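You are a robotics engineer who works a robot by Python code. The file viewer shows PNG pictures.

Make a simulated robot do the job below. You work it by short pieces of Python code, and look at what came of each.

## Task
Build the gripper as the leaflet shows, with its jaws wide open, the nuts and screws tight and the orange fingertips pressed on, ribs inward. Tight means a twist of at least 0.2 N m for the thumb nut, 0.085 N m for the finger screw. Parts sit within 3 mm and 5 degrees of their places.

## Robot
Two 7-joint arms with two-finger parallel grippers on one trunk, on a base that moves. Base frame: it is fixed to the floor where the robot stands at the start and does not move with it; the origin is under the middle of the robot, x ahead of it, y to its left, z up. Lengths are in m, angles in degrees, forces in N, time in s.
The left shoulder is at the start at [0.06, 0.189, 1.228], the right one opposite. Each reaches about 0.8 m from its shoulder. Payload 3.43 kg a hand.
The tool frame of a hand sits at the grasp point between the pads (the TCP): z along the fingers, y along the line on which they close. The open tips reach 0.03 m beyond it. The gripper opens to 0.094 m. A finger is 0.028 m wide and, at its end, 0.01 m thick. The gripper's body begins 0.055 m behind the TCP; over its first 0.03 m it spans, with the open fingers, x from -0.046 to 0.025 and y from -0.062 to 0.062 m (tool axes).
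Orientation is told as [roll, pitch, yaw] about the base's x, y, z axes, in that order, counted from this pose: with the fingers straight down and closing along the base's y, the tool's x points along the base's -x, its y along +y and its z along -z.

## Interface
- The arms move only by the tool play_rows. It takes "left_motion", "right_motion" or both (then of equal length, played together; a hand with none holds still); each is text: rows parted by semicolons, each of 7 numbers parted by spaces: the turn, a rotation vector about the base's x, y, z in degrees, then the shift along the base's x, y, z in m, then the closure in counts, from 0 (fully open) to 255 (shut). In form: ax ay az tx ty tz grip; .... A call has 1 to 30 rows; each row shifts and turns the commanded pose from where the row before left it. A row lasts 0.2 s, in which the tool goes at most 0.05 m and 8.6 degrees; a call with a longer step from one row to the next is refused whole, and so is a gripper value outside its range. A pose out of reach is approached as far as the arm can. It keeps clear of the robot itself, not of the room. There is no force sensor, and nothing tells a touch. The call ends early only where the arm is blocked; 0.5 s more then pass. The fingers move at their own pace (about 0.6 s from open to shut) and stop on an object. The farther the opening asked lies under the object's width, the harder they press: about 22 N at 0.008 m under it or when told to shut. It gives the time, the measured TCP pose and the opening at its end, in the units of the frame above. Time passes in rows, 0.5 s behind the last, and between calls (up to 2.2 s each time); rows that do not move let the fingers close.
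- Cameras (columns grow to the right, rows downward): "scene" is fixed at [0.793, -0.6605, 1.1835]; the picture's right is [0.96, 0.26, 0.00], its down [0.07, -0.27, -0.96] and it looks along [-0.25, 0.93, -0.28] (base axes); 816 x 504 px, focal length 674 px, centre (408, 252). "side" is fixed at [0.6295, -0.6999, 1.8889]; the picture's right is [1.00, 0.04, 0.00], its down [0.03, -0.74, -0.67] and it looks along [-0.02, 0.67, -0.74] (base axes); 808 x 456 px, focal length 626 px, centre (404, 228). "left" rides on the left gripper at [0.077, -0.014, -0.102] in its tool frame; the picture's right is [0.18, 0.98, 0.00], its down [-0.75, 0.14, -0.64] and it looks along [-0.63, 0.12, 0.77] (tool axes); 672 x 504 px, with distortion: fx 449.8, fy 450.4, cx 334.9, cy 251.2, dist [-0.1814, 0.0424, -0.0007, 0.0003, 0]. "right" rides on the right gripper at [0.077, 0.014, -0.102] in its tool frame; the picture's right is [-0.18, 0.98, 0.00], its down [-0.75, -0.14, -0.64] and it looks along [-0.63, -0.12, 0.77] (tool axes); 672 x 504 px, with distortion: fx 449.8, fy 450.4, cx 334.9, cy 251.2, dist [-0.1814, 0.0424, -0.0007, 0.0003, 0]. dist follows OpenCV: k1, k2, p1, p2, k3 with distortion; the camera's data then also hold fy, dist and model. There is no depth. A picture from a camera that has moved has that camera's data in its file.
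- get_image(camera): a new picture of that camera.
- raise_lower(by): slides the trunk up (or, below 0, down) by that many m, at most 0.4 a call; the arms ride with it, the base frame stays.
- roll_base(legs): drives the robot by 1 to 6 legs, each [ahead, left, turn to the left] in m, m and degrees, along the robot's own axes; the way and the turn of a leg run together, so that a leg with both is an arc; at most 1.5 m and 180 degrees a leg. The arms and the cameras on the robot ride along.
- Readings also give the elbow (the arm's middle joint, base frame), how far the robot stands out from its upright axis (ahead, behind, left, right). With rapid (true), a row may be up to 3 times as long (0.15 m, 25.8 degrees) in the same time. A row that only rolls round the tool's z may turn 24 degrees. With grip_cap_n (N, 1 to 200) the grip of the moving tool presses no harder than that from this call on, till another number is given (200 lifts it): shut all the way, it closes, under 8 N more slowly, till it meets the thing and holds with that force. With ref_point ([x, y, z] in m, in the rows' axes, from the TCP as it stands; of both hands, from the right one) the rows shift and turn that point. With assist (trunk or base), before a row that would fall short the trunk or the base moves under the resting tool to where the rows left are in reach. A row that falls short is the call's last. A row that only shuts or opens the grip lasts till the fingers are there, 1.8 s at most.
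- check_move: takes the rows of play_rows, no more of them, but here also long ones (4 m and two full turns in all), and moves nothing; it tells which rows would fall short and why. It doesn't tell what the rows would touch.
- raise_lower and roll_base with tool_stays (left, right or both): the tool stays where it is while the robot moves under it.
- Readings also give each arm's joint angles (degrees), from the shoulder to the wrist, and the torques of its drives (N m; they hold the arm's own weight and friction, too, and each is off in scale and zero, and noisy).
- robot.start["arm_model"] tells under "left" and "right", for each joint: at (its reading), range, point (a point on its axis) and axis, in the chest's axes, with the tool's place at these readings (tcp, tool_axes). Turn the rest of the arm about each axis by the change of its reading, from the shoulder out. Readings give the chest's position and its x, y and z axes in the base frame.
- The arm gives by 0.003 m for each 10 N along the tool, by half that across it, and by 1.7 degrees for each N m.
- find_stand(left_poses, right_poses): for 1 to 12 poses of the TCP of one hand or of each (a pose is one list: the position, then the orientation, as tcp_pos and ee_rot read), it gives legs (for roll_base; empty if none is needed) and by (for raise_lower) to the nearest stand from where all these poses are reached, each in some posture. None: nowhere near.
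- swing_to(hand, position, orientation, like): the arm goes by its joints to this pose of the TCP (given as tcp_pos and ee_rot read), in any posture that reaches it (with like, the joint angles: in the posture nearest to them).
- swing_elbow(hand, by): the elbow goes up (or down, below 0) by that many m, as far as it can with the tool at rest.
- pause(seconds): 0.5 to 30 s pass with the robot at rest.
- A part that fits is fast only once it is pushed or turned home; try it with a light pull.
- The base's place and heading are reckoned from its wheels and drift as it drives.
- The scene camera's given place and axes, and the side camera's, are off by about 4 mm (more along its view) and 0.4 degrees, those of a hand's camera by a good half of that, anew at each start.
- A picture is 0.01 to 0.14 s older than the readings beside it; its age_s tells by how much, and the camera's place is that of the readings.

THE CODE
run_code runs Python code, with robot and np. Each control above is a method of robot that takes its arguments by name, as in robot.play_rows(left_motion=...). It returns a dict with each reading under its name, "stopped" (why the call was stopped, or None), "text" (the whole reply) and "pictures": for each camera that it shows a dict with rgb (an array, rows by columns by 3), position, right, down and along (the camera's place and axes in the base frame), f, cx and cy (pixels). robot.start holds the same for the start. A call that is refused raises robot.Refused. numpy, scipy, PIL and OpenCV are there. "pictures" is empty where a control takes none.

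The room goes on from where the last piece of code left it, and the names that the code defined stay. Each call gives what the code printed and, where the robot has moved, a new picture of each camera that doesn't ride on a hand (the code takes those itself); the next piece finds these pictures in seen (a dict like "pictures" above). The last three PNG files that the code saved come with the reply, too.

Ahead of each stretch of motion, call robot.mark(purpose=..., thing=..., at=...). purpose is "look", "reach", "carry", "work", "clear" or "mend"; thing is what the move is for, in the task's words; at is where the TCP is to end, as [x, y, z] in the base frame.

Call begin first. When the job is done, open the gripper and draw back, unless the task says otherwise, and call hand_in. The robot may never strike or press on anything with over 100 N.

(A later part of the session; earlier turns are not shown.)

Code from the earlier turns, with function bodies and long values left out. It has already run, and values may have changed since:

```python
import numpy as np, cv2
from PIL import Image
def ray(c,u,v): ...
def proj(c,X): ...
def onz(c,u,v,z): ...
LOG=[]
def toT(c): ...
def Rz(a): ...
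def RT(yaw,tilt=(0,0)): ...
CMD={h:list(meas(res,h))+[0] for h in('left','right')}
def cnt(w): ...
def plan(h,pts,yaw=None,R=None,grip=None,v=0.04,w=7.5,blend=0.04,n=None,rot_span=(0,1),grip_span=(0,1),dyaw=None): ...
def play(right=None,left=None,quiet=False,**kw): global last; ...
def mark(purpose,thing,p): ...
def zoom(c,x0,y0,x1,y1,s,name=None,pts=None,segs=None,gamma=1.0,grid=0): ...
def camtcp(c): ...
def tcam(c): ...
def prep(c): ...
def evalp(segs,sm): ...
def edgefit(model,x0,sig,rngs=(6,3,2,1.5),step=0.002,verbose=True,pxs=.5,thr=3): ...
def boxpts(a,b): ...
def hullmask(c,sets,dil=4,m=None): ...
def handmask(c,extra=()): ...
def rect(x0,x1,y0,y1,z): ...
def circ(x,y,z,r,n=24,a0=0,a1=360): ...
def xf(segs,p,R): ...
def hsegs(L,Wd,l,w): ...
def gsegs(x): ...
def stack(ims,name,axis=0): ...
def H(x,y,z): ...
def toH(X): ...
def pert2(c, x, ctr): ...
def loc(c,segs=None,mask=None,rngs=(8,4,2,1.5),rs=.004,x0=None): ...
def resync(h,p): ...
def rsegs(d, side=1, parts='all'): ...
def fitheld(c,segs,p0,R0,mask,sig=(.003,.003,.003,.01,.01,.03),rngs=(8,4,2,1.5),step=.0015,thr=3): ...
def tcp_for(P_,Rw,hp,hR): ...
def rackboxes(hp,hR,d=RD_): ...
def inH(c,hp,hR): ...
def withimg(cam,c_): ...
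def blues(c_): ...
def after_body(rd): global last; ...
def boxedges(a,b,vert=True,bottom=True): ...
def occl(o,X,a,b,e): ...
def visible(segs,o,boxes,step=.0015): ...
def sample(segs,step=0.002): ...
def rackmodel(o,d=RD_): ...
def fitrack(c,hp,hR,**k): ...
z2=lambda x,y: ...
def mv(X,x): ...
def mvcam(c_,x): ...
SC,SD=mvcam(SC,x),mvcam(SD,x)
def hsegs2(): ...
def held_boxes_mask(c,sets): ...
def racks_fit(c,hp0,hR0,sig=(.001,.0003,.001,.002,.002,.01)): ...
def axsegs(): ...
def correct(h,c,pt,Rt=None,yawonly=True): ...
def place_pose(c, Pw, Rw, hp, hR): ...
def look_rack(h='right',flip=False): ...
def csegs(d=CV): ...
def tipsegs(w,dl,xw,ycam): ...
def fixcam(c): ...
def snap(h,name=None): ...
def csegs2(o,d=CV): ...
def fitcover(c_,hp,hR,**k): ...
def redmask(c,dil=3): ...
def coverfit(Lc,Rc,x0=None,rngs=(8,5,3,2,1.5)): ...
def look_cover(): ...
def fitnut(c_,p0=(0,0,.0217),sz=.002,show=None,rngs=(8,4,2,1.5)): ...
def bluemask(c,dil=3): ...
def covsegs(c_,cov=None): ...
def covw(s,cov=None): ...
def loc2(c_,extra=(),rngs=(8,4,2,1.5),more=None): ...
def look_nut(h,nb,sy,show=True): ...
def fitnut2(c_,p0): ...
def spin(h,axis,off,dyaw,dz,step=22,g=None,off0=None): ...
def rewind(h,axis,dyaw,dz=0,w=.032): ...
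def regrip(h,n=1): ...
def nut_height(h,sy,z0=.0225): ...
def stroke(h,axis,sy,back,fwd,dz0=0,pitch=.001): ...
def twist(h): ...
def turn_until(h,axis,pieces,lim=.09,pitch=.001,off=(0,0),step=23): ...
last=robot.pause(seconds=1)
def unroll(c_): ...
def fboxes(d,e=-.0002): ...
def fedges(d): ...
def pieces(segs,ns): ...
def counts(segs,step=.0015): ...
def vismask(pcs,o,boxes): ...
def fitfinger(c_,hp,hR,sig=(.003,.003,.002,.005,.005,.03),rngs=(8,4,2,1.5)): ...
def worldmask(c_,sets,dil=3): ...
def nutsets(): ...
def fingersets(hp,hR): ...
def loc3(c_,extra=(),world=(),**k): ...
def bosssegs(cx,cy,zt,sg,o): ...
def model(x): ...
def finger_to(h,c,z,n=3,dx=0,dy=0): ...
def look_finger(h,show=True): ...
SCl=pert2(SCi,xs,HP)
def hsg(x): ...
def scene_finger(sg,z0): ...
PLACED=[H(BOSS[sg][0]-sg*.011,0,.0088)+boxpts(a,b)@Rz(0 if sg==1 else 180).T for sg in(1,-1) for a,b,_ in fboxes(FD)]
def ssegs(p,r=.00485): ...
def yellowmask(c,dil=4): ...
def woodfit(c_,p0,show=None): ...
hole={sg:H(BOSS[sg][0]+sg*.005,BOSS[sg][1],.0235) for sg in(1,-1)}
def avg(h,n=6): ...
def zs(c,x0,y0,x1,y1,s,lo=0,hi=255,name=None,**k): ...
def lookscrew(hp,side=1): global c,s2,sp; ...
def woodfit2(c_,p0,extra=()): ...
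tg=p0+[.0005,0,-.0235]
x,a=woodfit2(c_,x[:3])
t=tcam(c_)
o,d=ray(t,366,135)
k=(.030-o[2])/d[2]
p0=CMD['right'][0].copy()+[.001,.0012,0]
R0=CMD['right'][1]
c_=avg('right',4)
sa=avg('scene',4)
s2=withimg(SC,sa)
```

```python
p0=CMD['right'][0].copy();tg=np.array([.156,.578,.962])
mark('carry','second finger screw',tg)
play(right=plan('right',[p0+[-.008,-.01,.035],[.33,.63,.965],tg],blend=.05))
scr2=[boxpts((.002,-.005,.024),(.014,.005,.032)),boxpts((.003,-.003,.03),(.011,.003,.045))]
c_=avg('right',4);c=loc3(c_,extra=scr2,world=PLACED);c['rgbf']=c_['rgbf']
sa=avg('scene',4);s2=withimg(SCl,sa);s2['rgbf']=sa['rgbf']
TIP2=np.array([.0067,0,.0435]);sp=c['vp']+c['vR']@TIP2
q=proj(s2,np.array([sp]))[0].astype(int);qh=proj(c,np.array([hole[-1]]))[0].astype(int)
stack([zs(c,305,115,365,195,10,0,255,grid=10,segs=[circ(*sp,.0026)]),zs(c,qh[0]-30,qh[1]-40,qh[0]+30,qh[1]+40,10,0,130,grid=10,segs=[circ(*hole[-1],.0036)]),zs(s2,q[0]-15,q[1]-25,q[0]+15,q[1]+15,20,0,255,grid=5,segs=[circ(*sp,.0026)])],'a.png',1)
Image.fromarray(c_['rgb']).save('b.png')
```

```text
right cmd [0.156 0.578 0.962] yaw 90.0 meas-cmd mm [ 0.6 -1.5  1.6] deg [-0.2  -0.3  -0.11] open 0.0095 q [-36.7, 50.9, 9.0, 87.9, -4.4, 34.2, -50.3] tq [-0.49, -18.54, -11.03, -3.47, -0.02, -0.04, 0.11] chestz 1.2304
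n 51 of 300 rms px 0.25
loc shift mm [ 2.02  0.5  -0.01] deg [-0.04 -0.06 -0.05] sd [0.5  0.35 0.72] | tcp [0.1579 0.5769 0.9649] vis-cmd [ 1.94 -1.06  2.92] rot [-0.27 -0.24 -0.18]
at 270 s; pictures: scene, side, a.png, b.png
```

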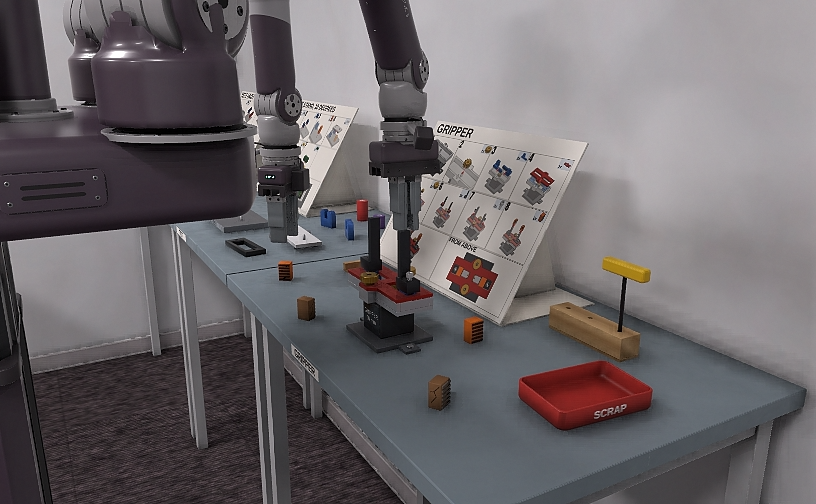

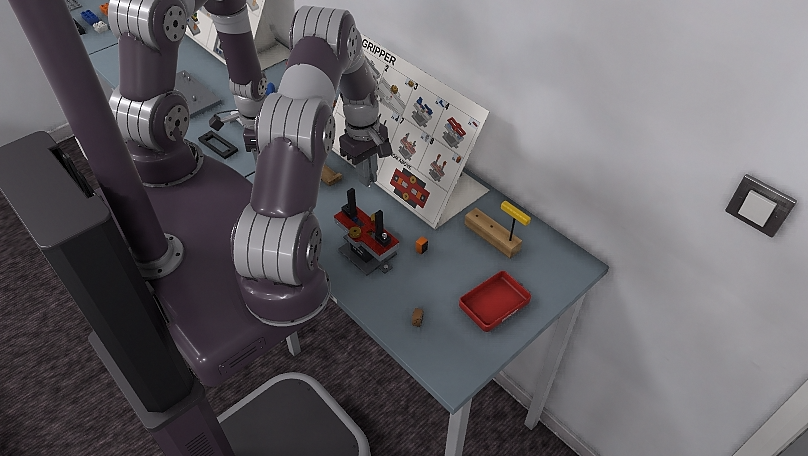

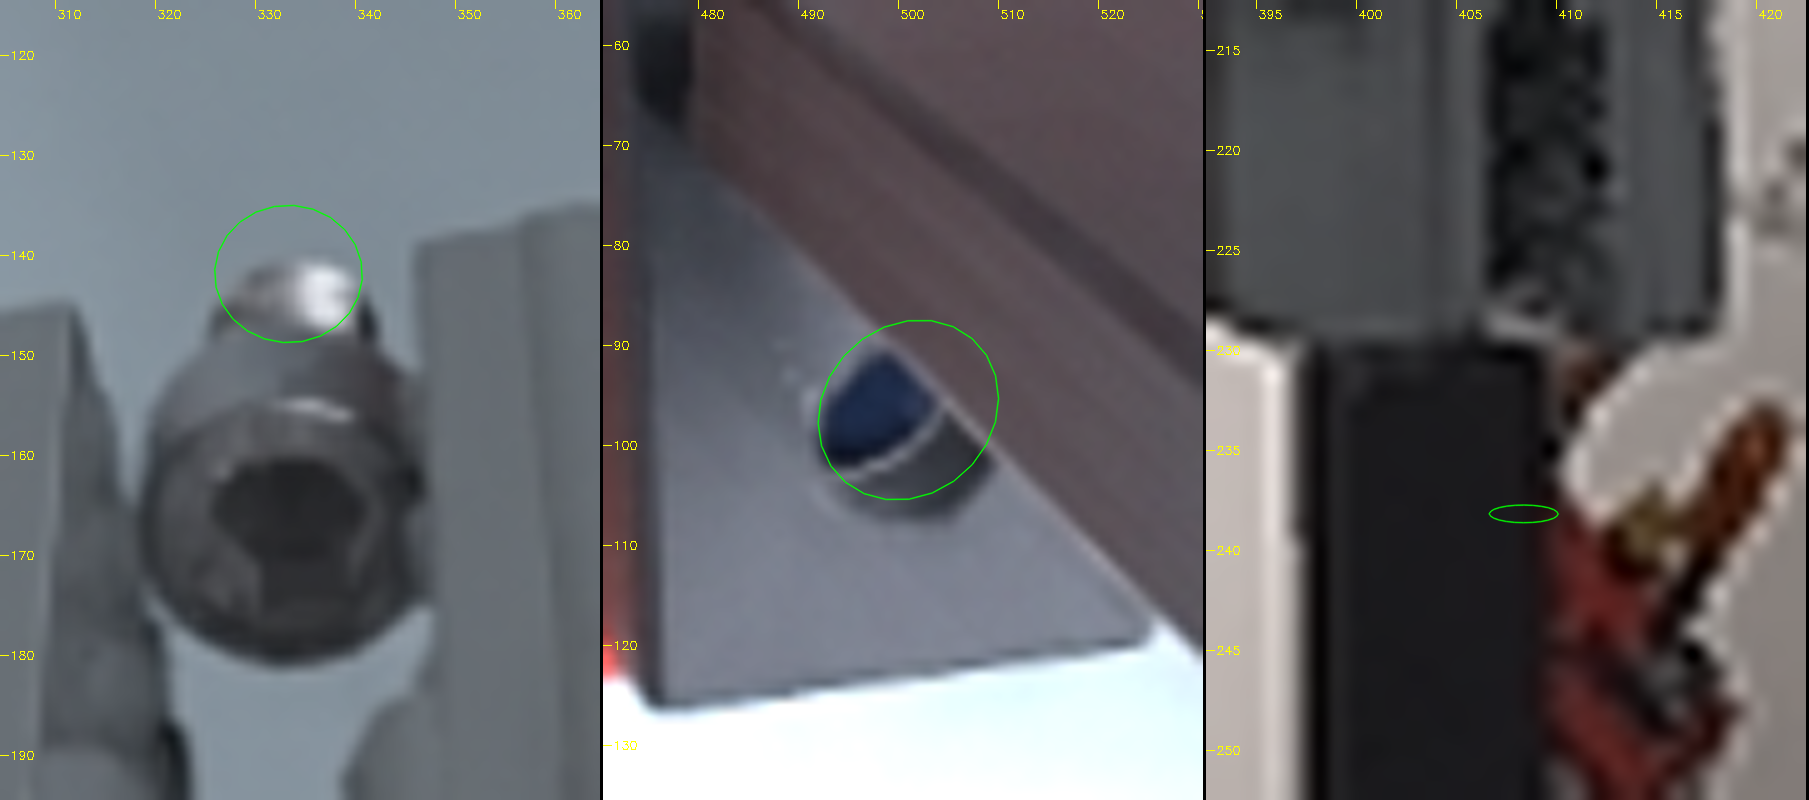

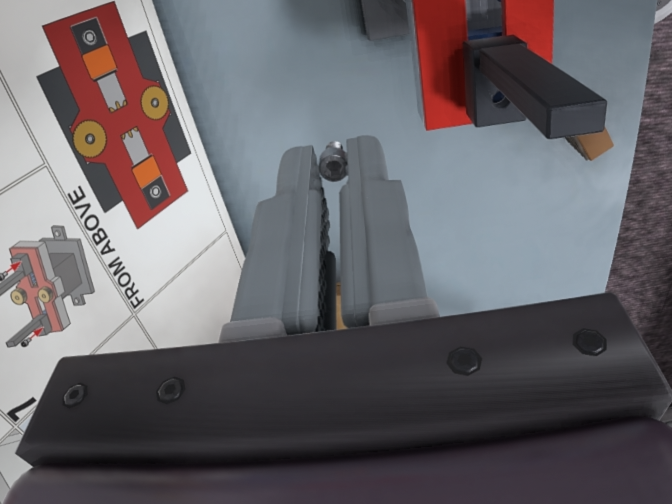

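```python
t=tcam(c_)
def atz(t,px,z):
    o,d=ray(t,*px);return o+(z-o[2])/d[2]*d
for z in(.0245,.025,.0255,.026): print('head top',atz(t,(332.7,168.0),z)*1e3,' near rim',atz(t,(332,154.3),z+.0003)*1e3,' far',atz(t,(333.5,181.3),z+.0007)*1e3,'bottom near',atz(t,(333,147.7),z+.006)*1e3,'tip near',atz(t,(333,140.7),z+.0175)*1e3)
print('left/right',atz(t,(318.3,166),.027)*1e3,atz(t,(346.7,164),.027)*1e3, atz(t,(325.3,148),.04)*1e3,atz(t,(342,147),.04)*1e3)
# screw 1 for comparison
for z in(.0245,.0255): print('s1 head near rim',atz(t,(339,192),z+.0003)*1e3,'bottom near',atz(t,(339,181.7),z+.006)*1e3,'tip near',atz(t,(340,172.7),z+.0175)*1e3)
for px in[(500,107.8),(490.3,97),(500,98)]: print(onz(c,*px,.9015))
print('foot corners',onz(c,476,126.5,.9015),onz(c,525.5,119.8,.9015), hole[-1])
print('post top', [onz(c,*px,.9648) for px in[(548,110),(604,100),(607,131),(551,139)]])
zs(c,450,20,630,160,7,0,160,'a.png',grid=10,segs=[e for k in(2,3) for e in boxedges(PLACED[k].min(0),PLACED[k].max(0))]) if 0 else zs(c,450,20,630,160,7,0,160,'a.png',grid=10,pts=np.r_[PLACED[2],PLACED[3]])
```

```text
head top [ 6.9355 -0.105  24.5   ]  near rim [11.5984  0.556  24.8   ]  far [ 1.6574 -0.8443 25.2   ] bottom near [10.9592  0.7305 30.5   ] tip near [ 7.9146  0.1102 42.    ]
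head top [ 6.6598 -0.1594 25.    ]  near rim [11.3419  0.5043 25.3   ]  far [ 1.3624 -0.9014 25.7   ] bottom near [10.7113  0.6817 31.    ] tip near [ 7.676   0.0632 42.5   ]
head top [ 6.3841 -0.2139 25.5   ]  near rim [11.0853  0.4526 25.8   ]  far [ 1.0673 -0.9585 26.2   ] bottom near [10.4634  0.6329 31.5   ] tip near [ 7.4374  0.0161 43.    ]
head top [ 6.1084 -0.2684 26.    ]  near rim [10.8288  0.4009 26.3   ]  far [ 0.7723 -1.0156 26.7   ] bottom near [10.2155  0.5841 32.    ] tip near [ 7.1987 -0.031  43.5   ]
left/right [ 7.1406 -4.8075 27.    ] [ 6.1751  4.3245 27.    ] [ 6.6289 -2.8389 40.    ] [ 5.9437  2.912  40.    ]
s1 head near rim [-2.4648  0.2259 24.8   ] bottom near [-1.9672  0.3563 30.5   ] tip near [-5.1164  0.2374 42.    ]
s1 head near rim [-3.0895  0.1199 25.8   ] bottom near [-2.561   0.2559 31.5   ] tip near [-5.6845  0.1441 43.    ]
[0.162  0.5115 0.9015]
[0.1669 0.5153 0.9015]
[0.166  0.5115 0.9015]
foot corners [0.1556 0.5213 0.9015] [0.1554 0.501  0.9015] [0.1665 0.5111 0.9015]
post top [array([0.1846, 0.5186, 0.9648]), array([0.1854, 0.5037, 0.9648]), array([0.1767, 0.5018, 0.9648]), array([0.1765, 0.5174, 0.9648])]
at 270 s; pictures: a.png
```

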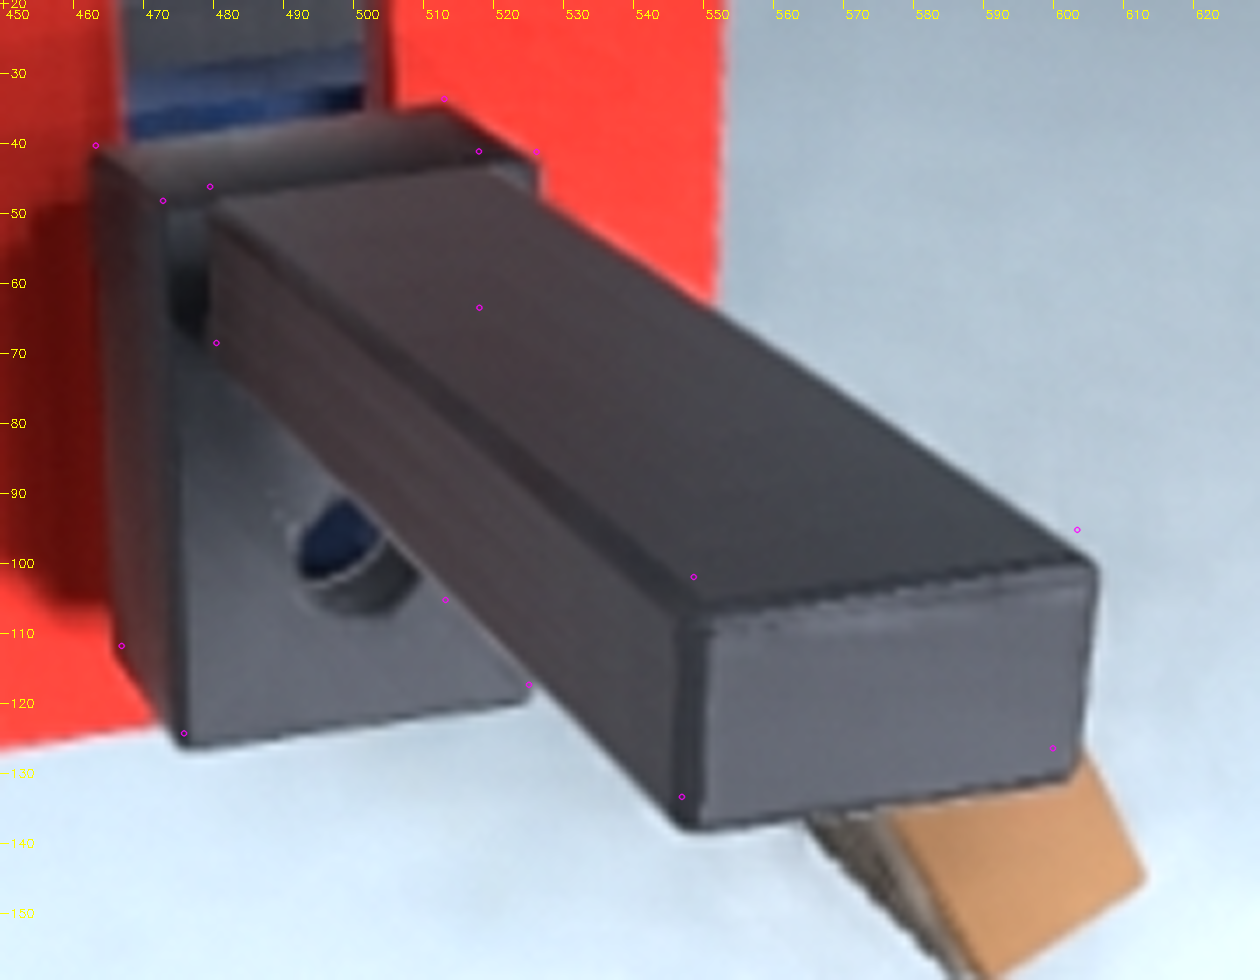

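```python
HL=np.array([.1658,.5115,.9015]);TIP=np.array([.00425,-.0001,.0438]);scr=scr2
resync('right',c['vp'])
tg=HL-c['vR']@TIP+[-.002,0,.007];print(tg)
mark('carry','second finger screw',tg)
play(right=plan('right',[tg],v=.025))
def lookscrew(hp):
    global c,s2,sp
    c_=avg('right',4);c=loc3(c_,extra=scr,world=PLACED);c['rgbf']=c_['rgbf']
    sa=avg('scene',4);s2=withimg(SCl,sa);s2['rgbf']=sa['rgbf']
    sp=c['vp']+c['vR']@TIP;print('tip',sp,(hp-sp)*1000)
    a=zs(c,230,20,450,260,3,0,200,grid=20,pts=np.r_[PLACED[2],PLACED[3]])
    q=proj(s2,np.array([hp]))[0].astype(int)
    d=zs(s2,q[0]-20,q[1]-24,q[0]+20,q[1]+16,15,0,150,grid=5)
    e=zs(s2,q[0]-20,q[1]-24,q[0]+20,q[1]+16,15,0,150,grid=5,segs=[circ(*hp,.0036),circ(*sp,.003)])
    stack([a,d,e],'a.png',1)
lookscrew(HL)
```

```text
[0.1571 0.5116 0.952 ]
right cmd [0.1571 0.5116 0.952 ] yaw 90.0 meas-cmd mm [-2.4 -0.8 -3.2] deg [-0.1  -0.3  -0.11] open 0.0095 q [-42.4, 45.1, 14.7, 98.1, -5.6, 24.2, -43.2] tq [0.36, -16.58, -10.74, -2.93, -0.03, 0.07, 0.08] chestz 1.2304
n 70 of 300 rms px 0.31
loc shift mm [-0.01 -0.15  1.25] deg [-0.02  0.02 -0.17] sd [0.42 0.3  0.41] | tcp [0.1559 0.5103 0.95  ] vis-cmd [-1.23 -1.28 -1.96] rot [-0.18 -0.05 -0.26]
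tip [0.1624 0.5103 0.9065] [ 3.3648  1.2183 -5.0151]
at 271 s; pictures: scene, side, a.png
```

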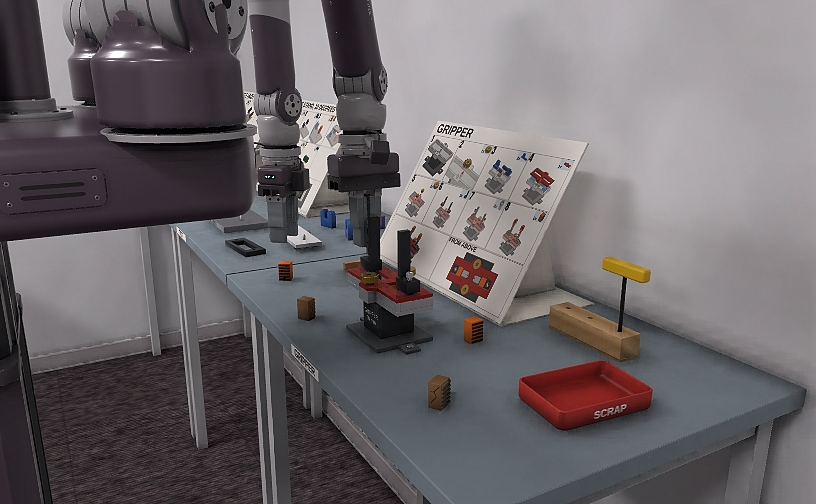

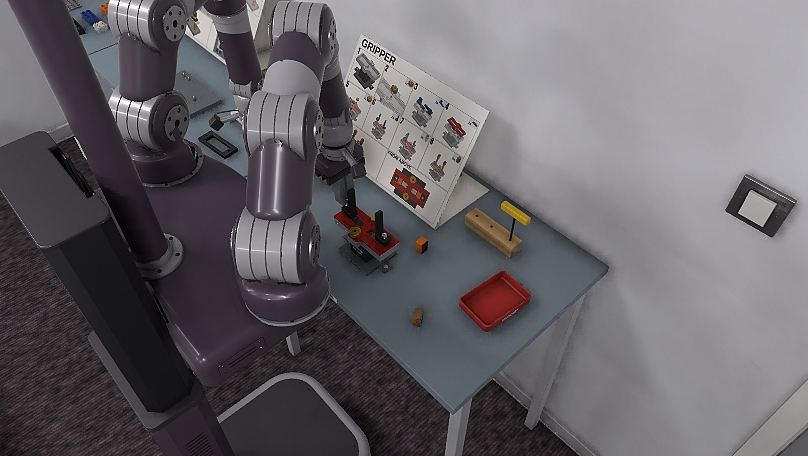

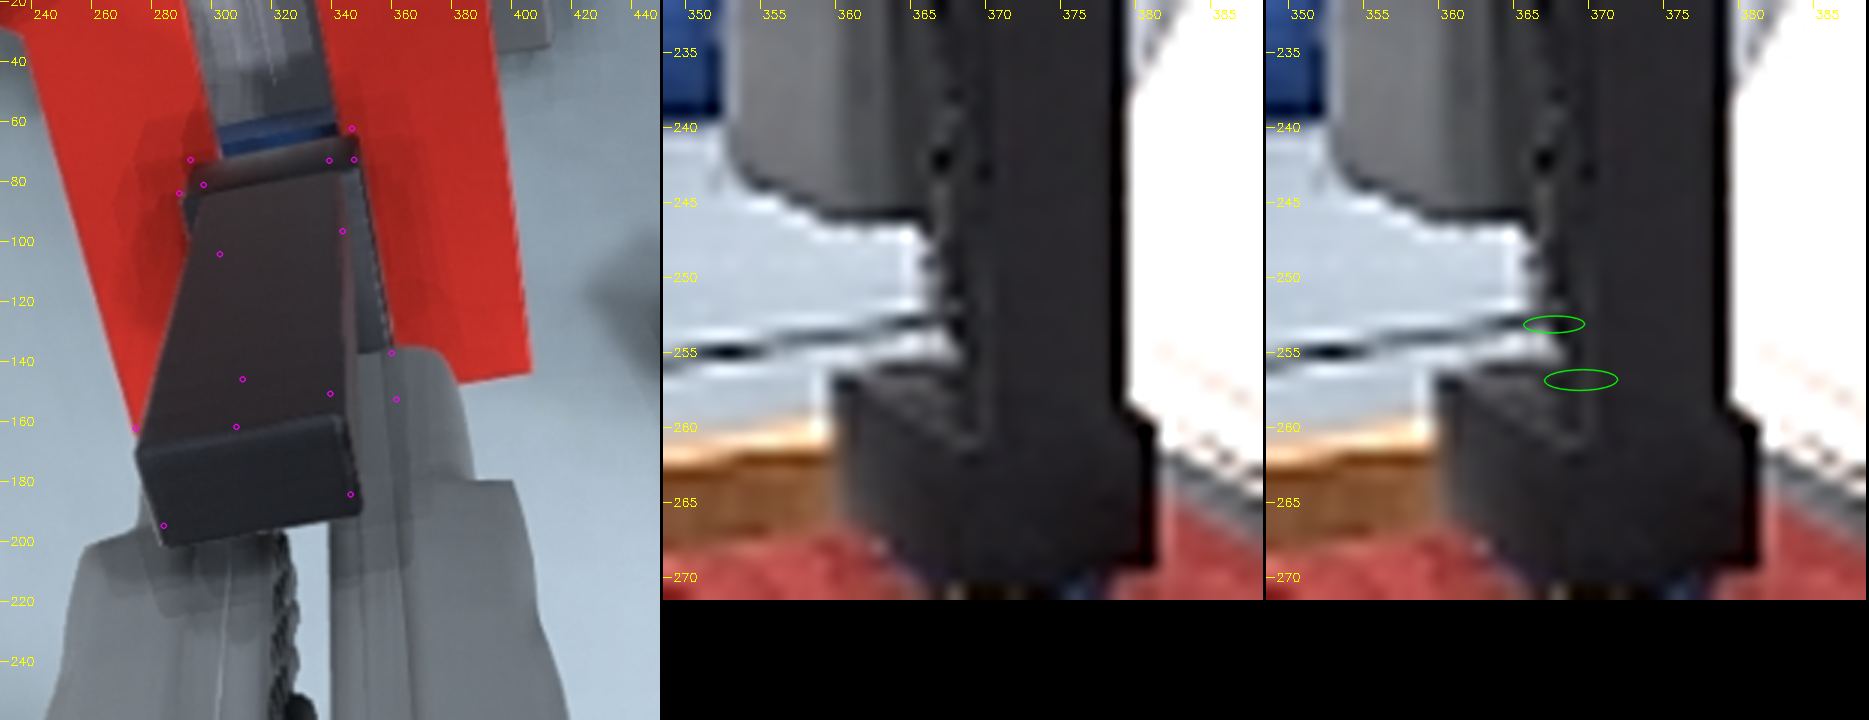

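```python
HL=np.array([.1657,.5112,.9015])
d=HL-sp;p0=CMD['right'][0].copy()
play(right=plan('right',[p0+[d[0],d[1],-.003]],n=3))
lookscrew(HL)
```

```text
right cmd [0.1603 0.5125 0.949 ] yaw 90.0 meas-cmd mm [-3.6  0.5 -1.8] deg [-0.2  -0.3  -0.11] open 0.0095 q [-42.0, 45.5, 14.8, 97.9, -5.5, 24.0, -43.7] tq [0.53, -17.74, -10.1, -2.26, -0.09, -0.02, 0.13] chestz 1.2304
n 72 of 300 rms px 0.33
loc shift mm [ 0.44 -0.18  1.38] deg [ 0.01  0.03 -0.07] sd [0.38 0.28 0.4 ] | tcp [0.1578 0.5121 0.9471] vis-cmd [-2.56 -0.47 -1.87] rot [-0.14 -0.08 -0.18]
tip [0.1644 0.5121 0.9036] [ 1.3154 -0.8534 -2.1105]
at 272 s; pictures: scene, side, a.png
```

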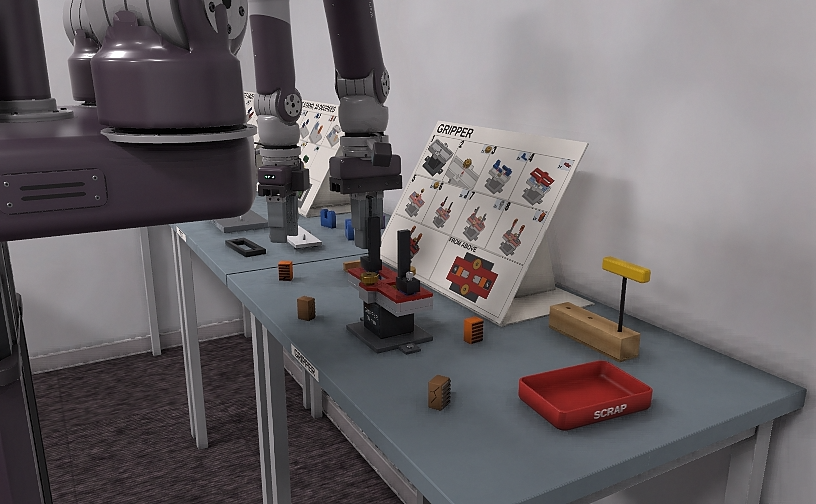

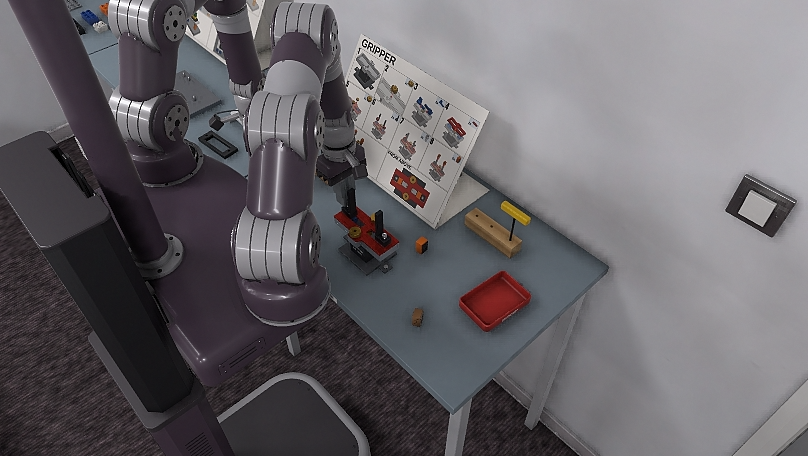

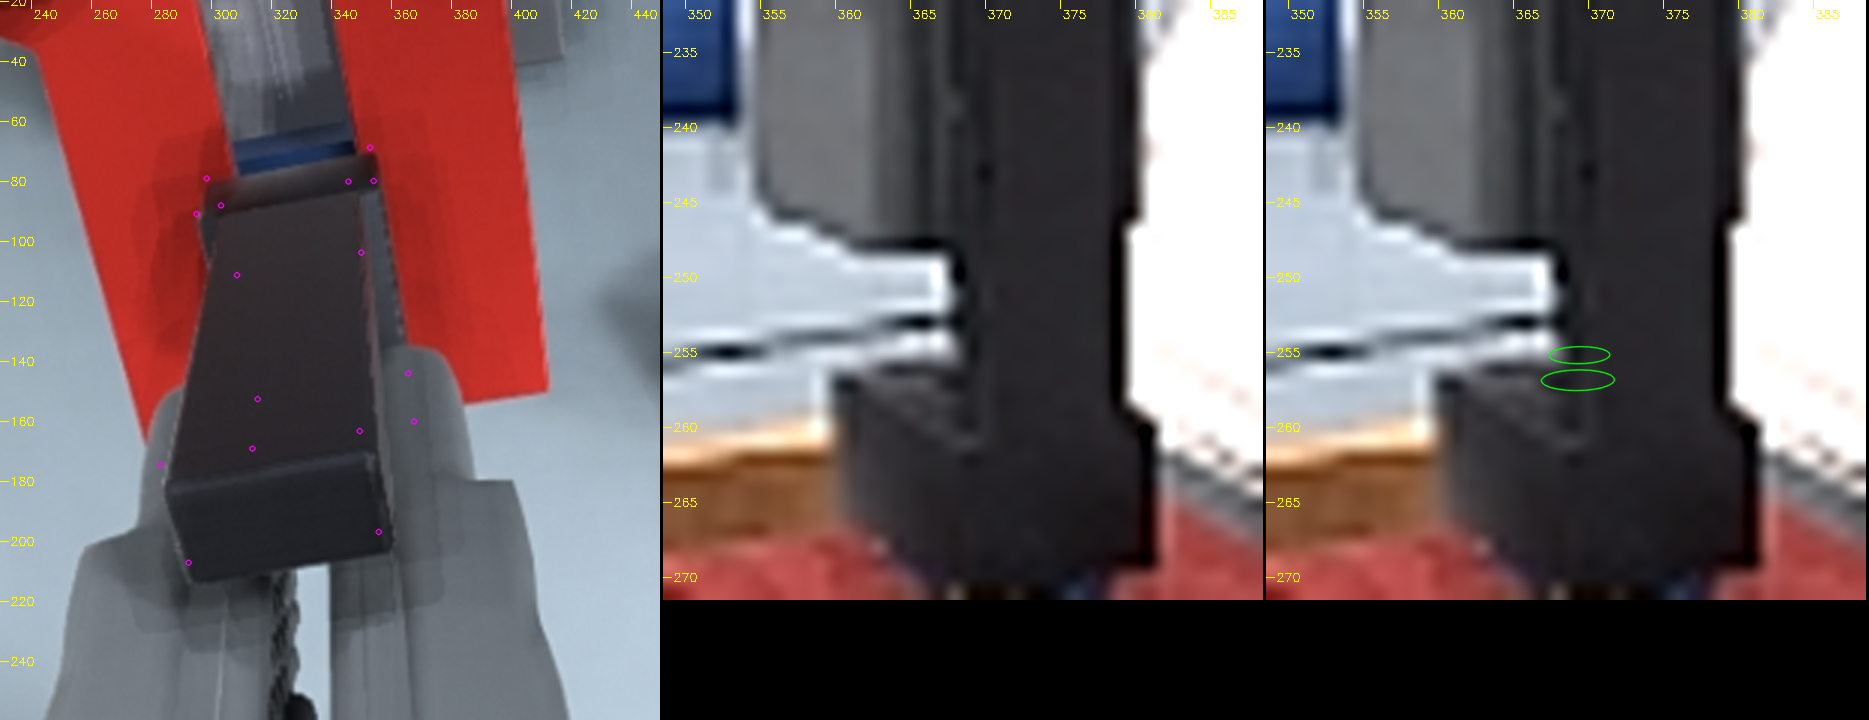

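```python
d=HL-sp;p0=CMD['right'][0].copy();R0=CMD['right'][1];e=np.array([d[0],d[1]*.8,0])
play(right=[(p0+e+[0,0,-.0003],R0,255),(p0+e+[0,0,-.001],R0,255),(p0+e+[0,0,-.0025],R0,255),(p0+e+[0,0,-.0045],R0,255)])
lookscrew(HL)
```

```text
right cmd [0.1617 0.5119 0.9445] yaw 90.0 meas-cmd mm [-3.3 -0.1 -3.2] deg [-0.2  -0.1  -0.11] open 0.0095 q [-41.9, 46.2, 15.1, 97.6, -5.7, 23.4, -43.5] tq [0.35, -17.74, -10.07, -2.3, -0.08, -0.02, 0.12] chestz 1.2304
n 75 of 300 rms px 0.34
loc shift mm [ 1.22 -0.73  1.51] deg [ 0.01  0.03 -0.12] sd [0.3  0.26 0.39] | tcp [0.1586 0.512  0.9419] vis-cmd [-3.1   0.09 -2.56] rot [-0.16 -0.09 -0.17]
tip [0.1652 0.5119 0.8984] [ 0.5299 -0.7193  3.0728]
at 274 s; pictures: scene, side, a.png
```

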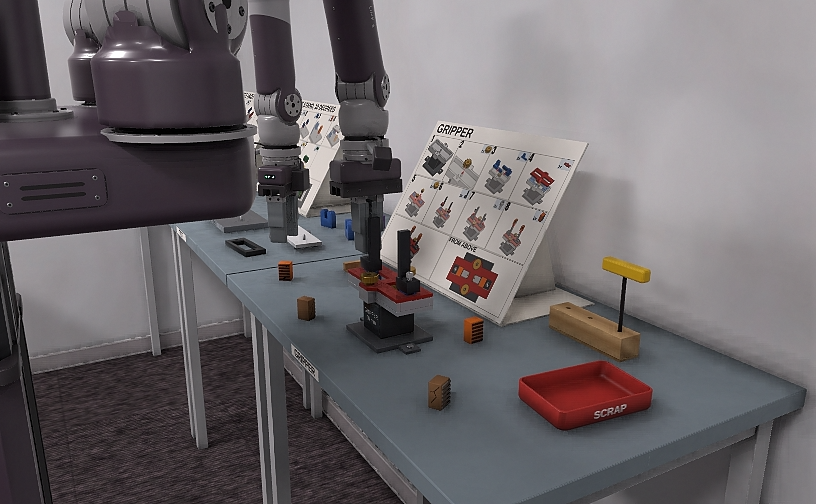

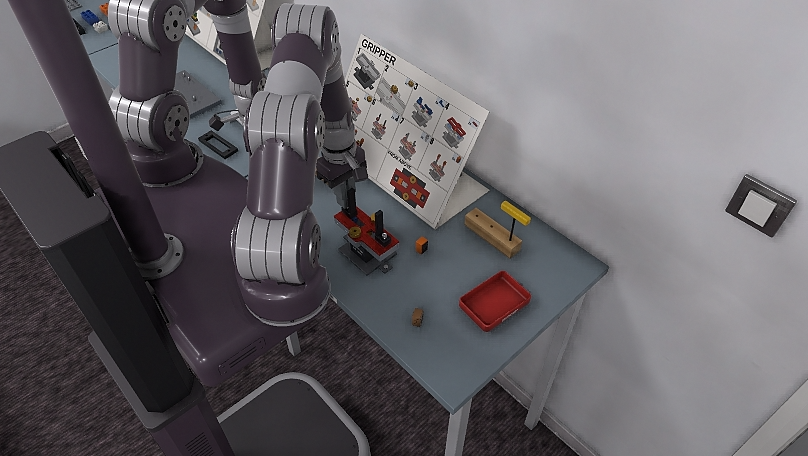

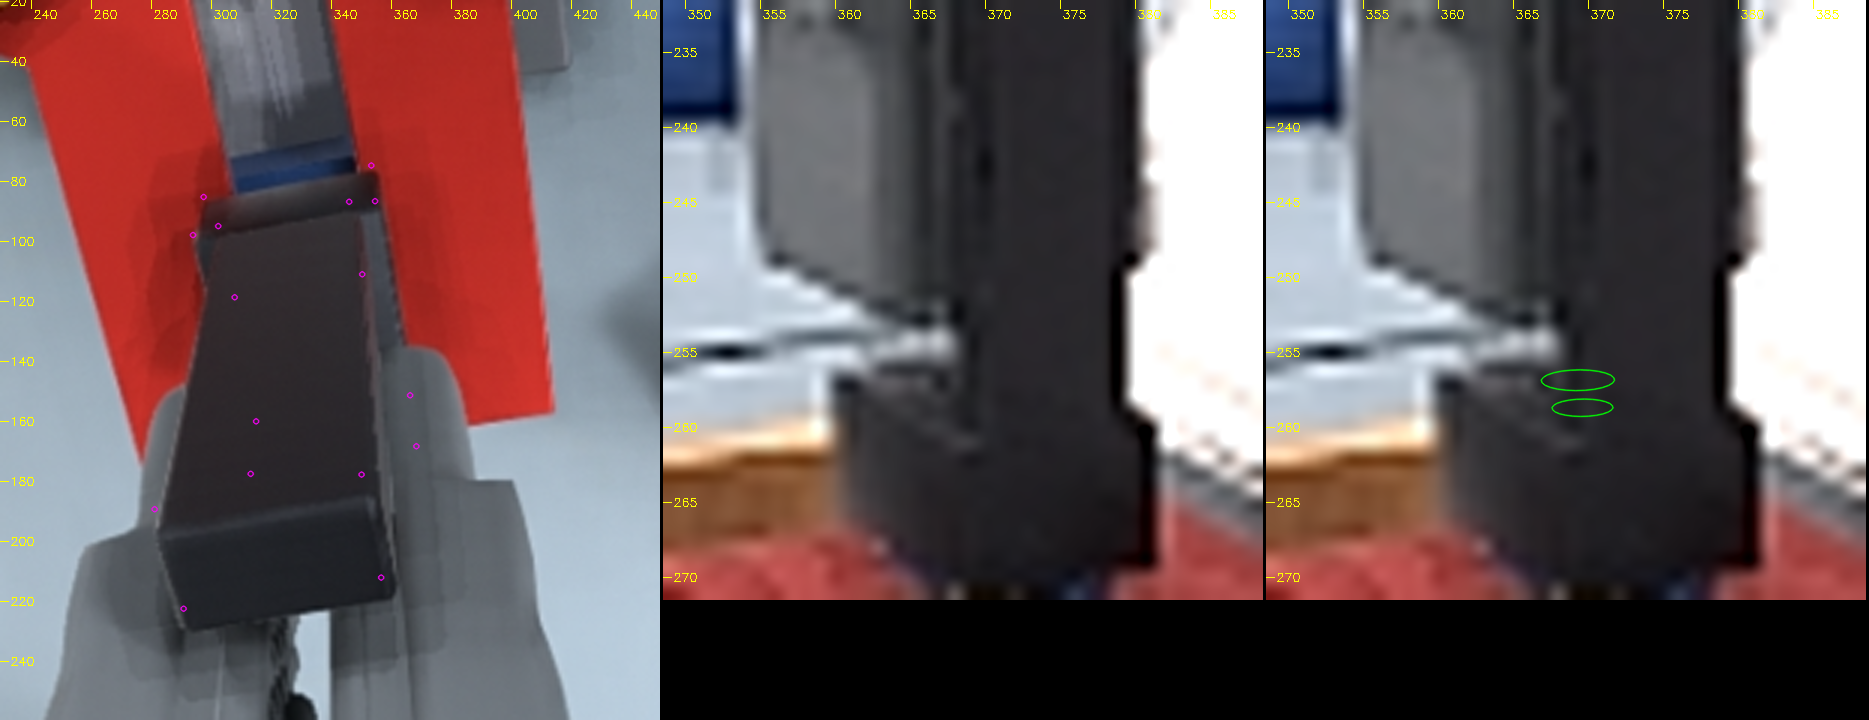

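```python
p0=CMD['right'][0].copy()
play(right=[(p0+[.0002,-.0003,-.002],R0,255),(p0+[.0003,-.0004,-.004],R0,255)])
lookscrew(HL)
```

```text
right cmd [0.162  0.5115 0.9405] yaw 90.0 meas-cmd mm [-3.1  0.6 -3.7] deg [-0.3  -0.1  -0.02] open 0.0095 q [-41.9, 46.6, 15.4, 97.5, -5.8, 22.8, -43.4] tq [0.1, -16.45, -9.06, -1.82, -0.13, -0.02, 0.13] chestz 1.2304
n 73 of 300 rms px 0.32
loc shift mm [0.33 1.52 1.21] deg [ 0.01  0.02 -0.06] sd [0.29 0.24 0.36] | tcp [0.1597 0.5112 0.938 ] vis-cmd [-2.3  -0.26 -2.47] rot [-0.24 -0.08 -0.21]
tip [0.1663 0.5111 0.8945] [-0.5675  0.109   6.9835]
at 274 s; pictures: scene, side, a.png
```

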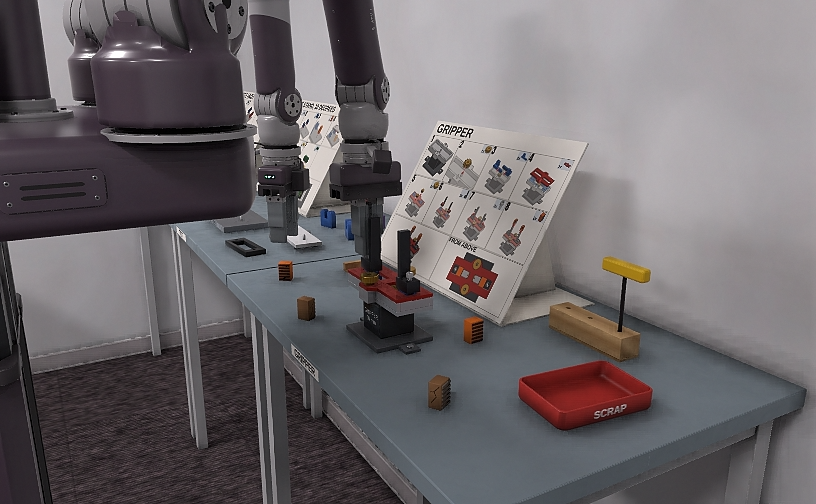

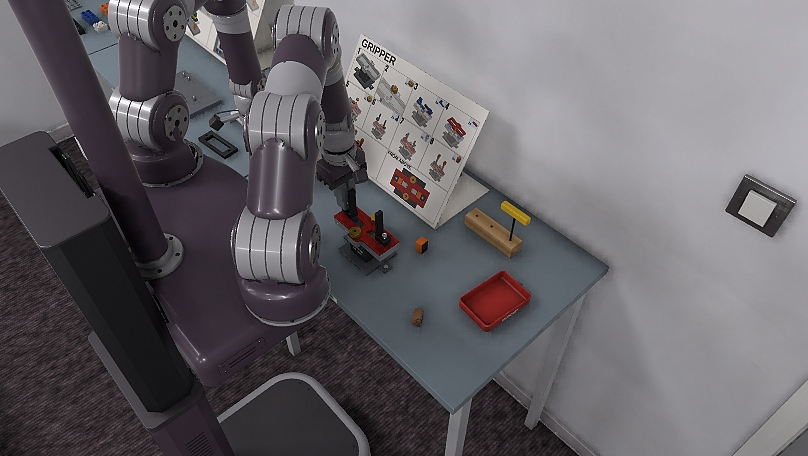

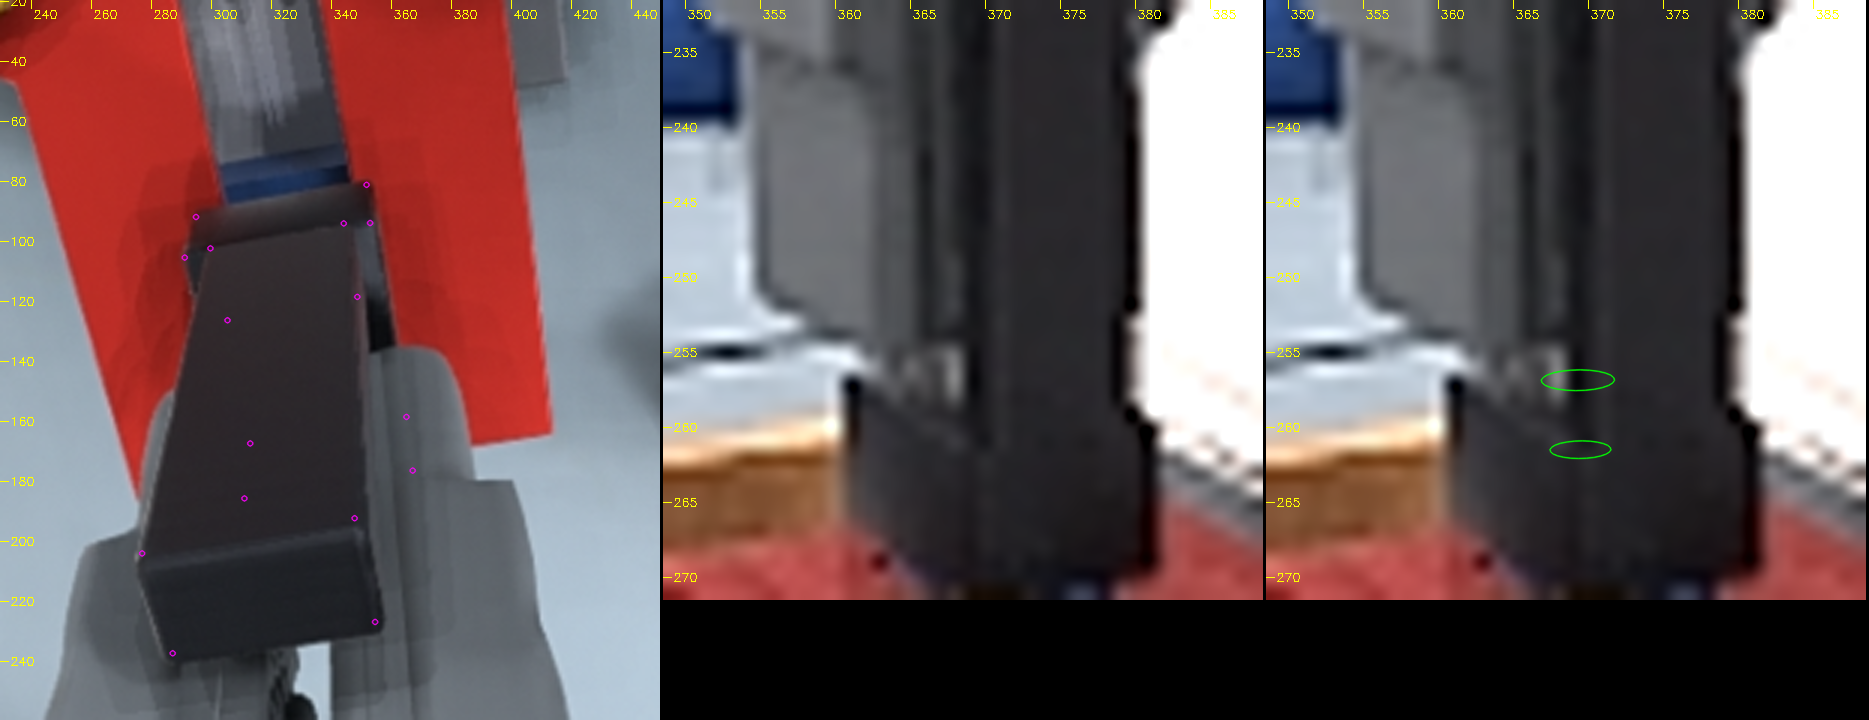

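```python
p0=CMD['right'][0].copy()
mark('clear','second finger screw',p0+[-.004,0,.03])
play(right=[(p0,R0,cnt(.02))],quiet=True)
hov=np.array([.4345,.7525,.972])
mark('reach','hex key',hov)
play(right=plan('right',[p0+[-.004,.002,.028],[.16,.575,.985],hov+[-.02,-.015,.012],hov],R=RT(90),grip=.036,blend=.03,rot_span=(.3,1),grip_span=(.3,1)))
c_=avg('right',4);Image.fromarray(c_['rgb']).save('b.png')
sa=avg('scene',4);s2=withimg(SCl,sa);s2['rgbf']=sa['rgbf']
stack([zs(s2,350,235,430,300,10,0,200,grid=5),zs(s2,580,220,670,345,6,0,230,grid=10)],'a.png',1)
print(camtcp(c_)[0])
```

```text
right cmd [0.4345 0.7525 0.972 ] yaw 90.0 meas-cmd mm [-1.3  0.4 -2.3] deg [ 0.  -0.1  0. ] open 0.0365 q [1.5, 67.5, 1.0, 60.0, -0.1, 51.4, -92.3] tq [0.88, -21.44, -13.1, -5.14, -0.01, 0.03, 0.07] chestz 1.2301
[0.4328 0.7508 0.9688]
at 278 s; pictures: scene, side, b.png, a.png
```

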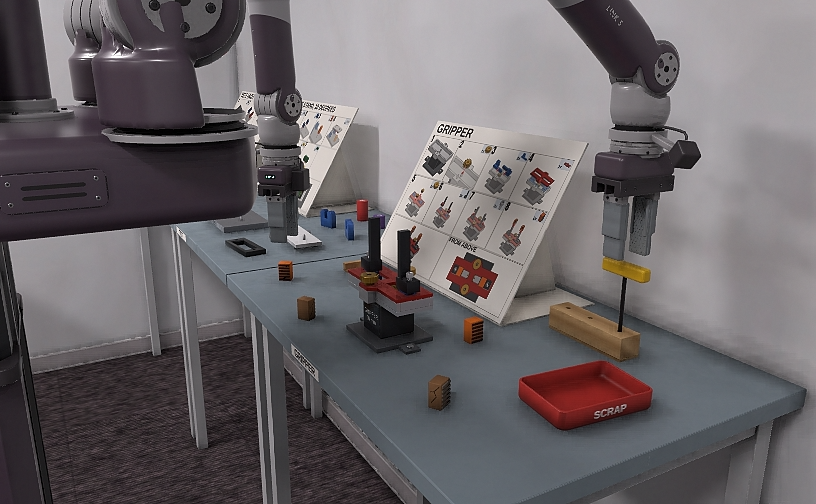

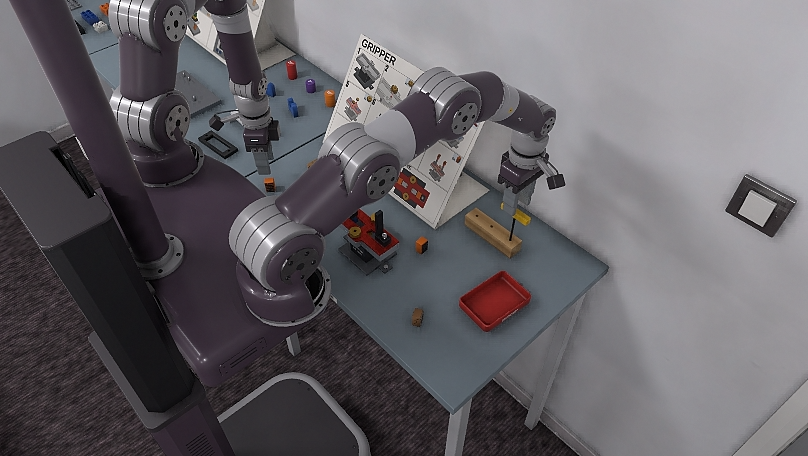

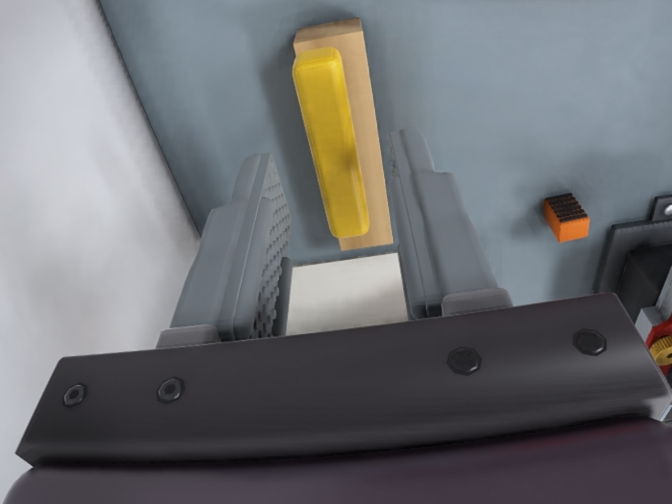

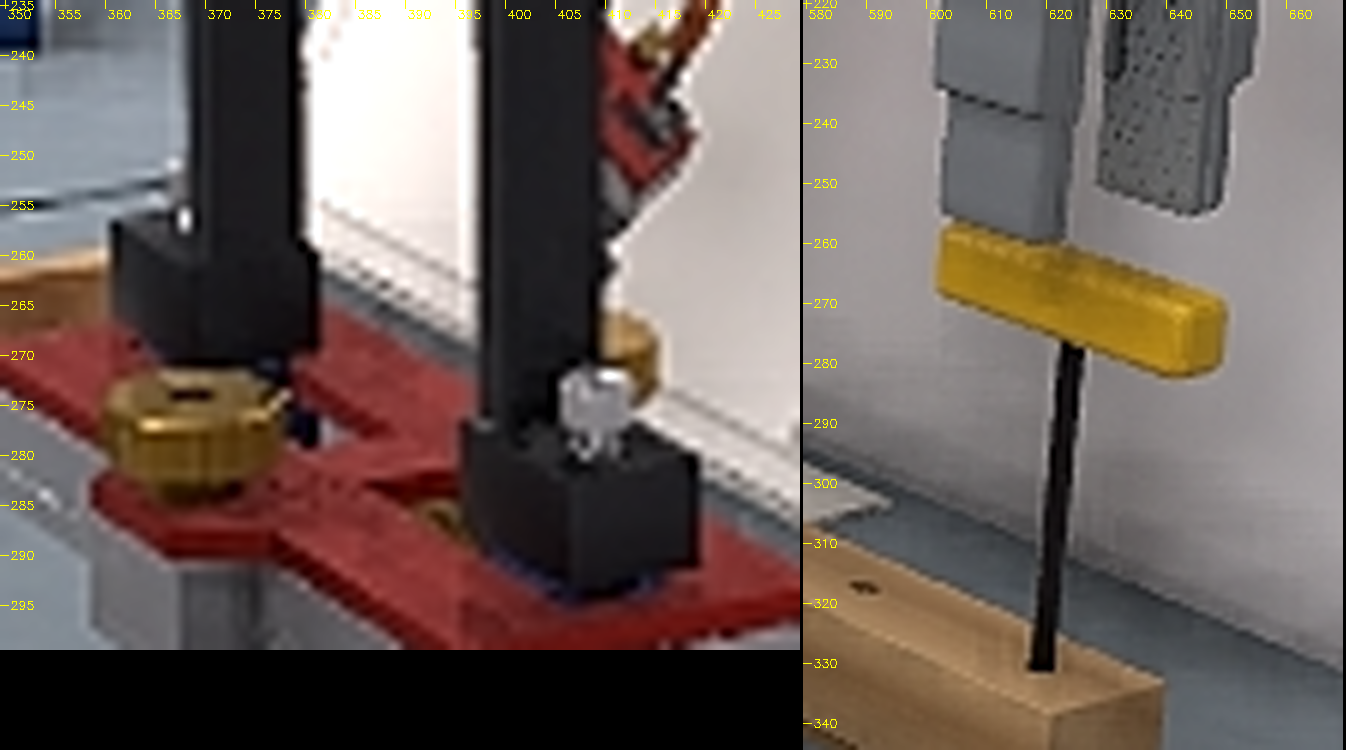

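```python
ims=[]
for i,cc in enumerate(LOG):
    if cc.get('hand')=='right':
        cc=fixcam(cc) if not cc.get('fixed') else cc
        P=np.array([[.434,.751,.835],[.433,.752,.92]])
        z=(P-cc['position'])@cc['along']
        if (z>.03).all():
            q=proj(cc,P)
            if ((q[:,0]>0)&(q[:,0]<672)&(q[:,1]>-30)&(q[:,1]<330)).all() and z.max()<.4:
                print(i,cc.get('id'),np.round(cc['position'],3),q.round());im=cv2.resize(cc['rgb'],None,fx=.6,fy=.6);cv2.putText(im,str(i),(5,20),0,.7,(0,255,0),2);ims.append(im)
print(len(ims))
if ims:
    rows=[np.concatenate((ims[k:k+4]+[ims[0]*0]*3)[:4],1) for k in range(0,len(ims),4)]
    stack(rows,'a.png',0)
```

```text
93 93 [0.48  0.682 1.036] [[509.  17.]
 [610.  85.]]
97 97 [0.48  0.684 1.034] [[510.  15.]
 [613.  83.]]
135 138 [0.44  0.736 0.996] [[298. -27.]
 [249.  12.]]
137 140 [0.441 0.737 0.971] [[293. -18.]
 [221.  51.]]
139 142 [0.442 0.739 0.992] [[305. -24.]
 [262.  22.]]
151 154 [0.509 0.737 1.07 ] [[335.  75.]
 [333. 152.]]
6
at 278 s; pictures: a.png
```

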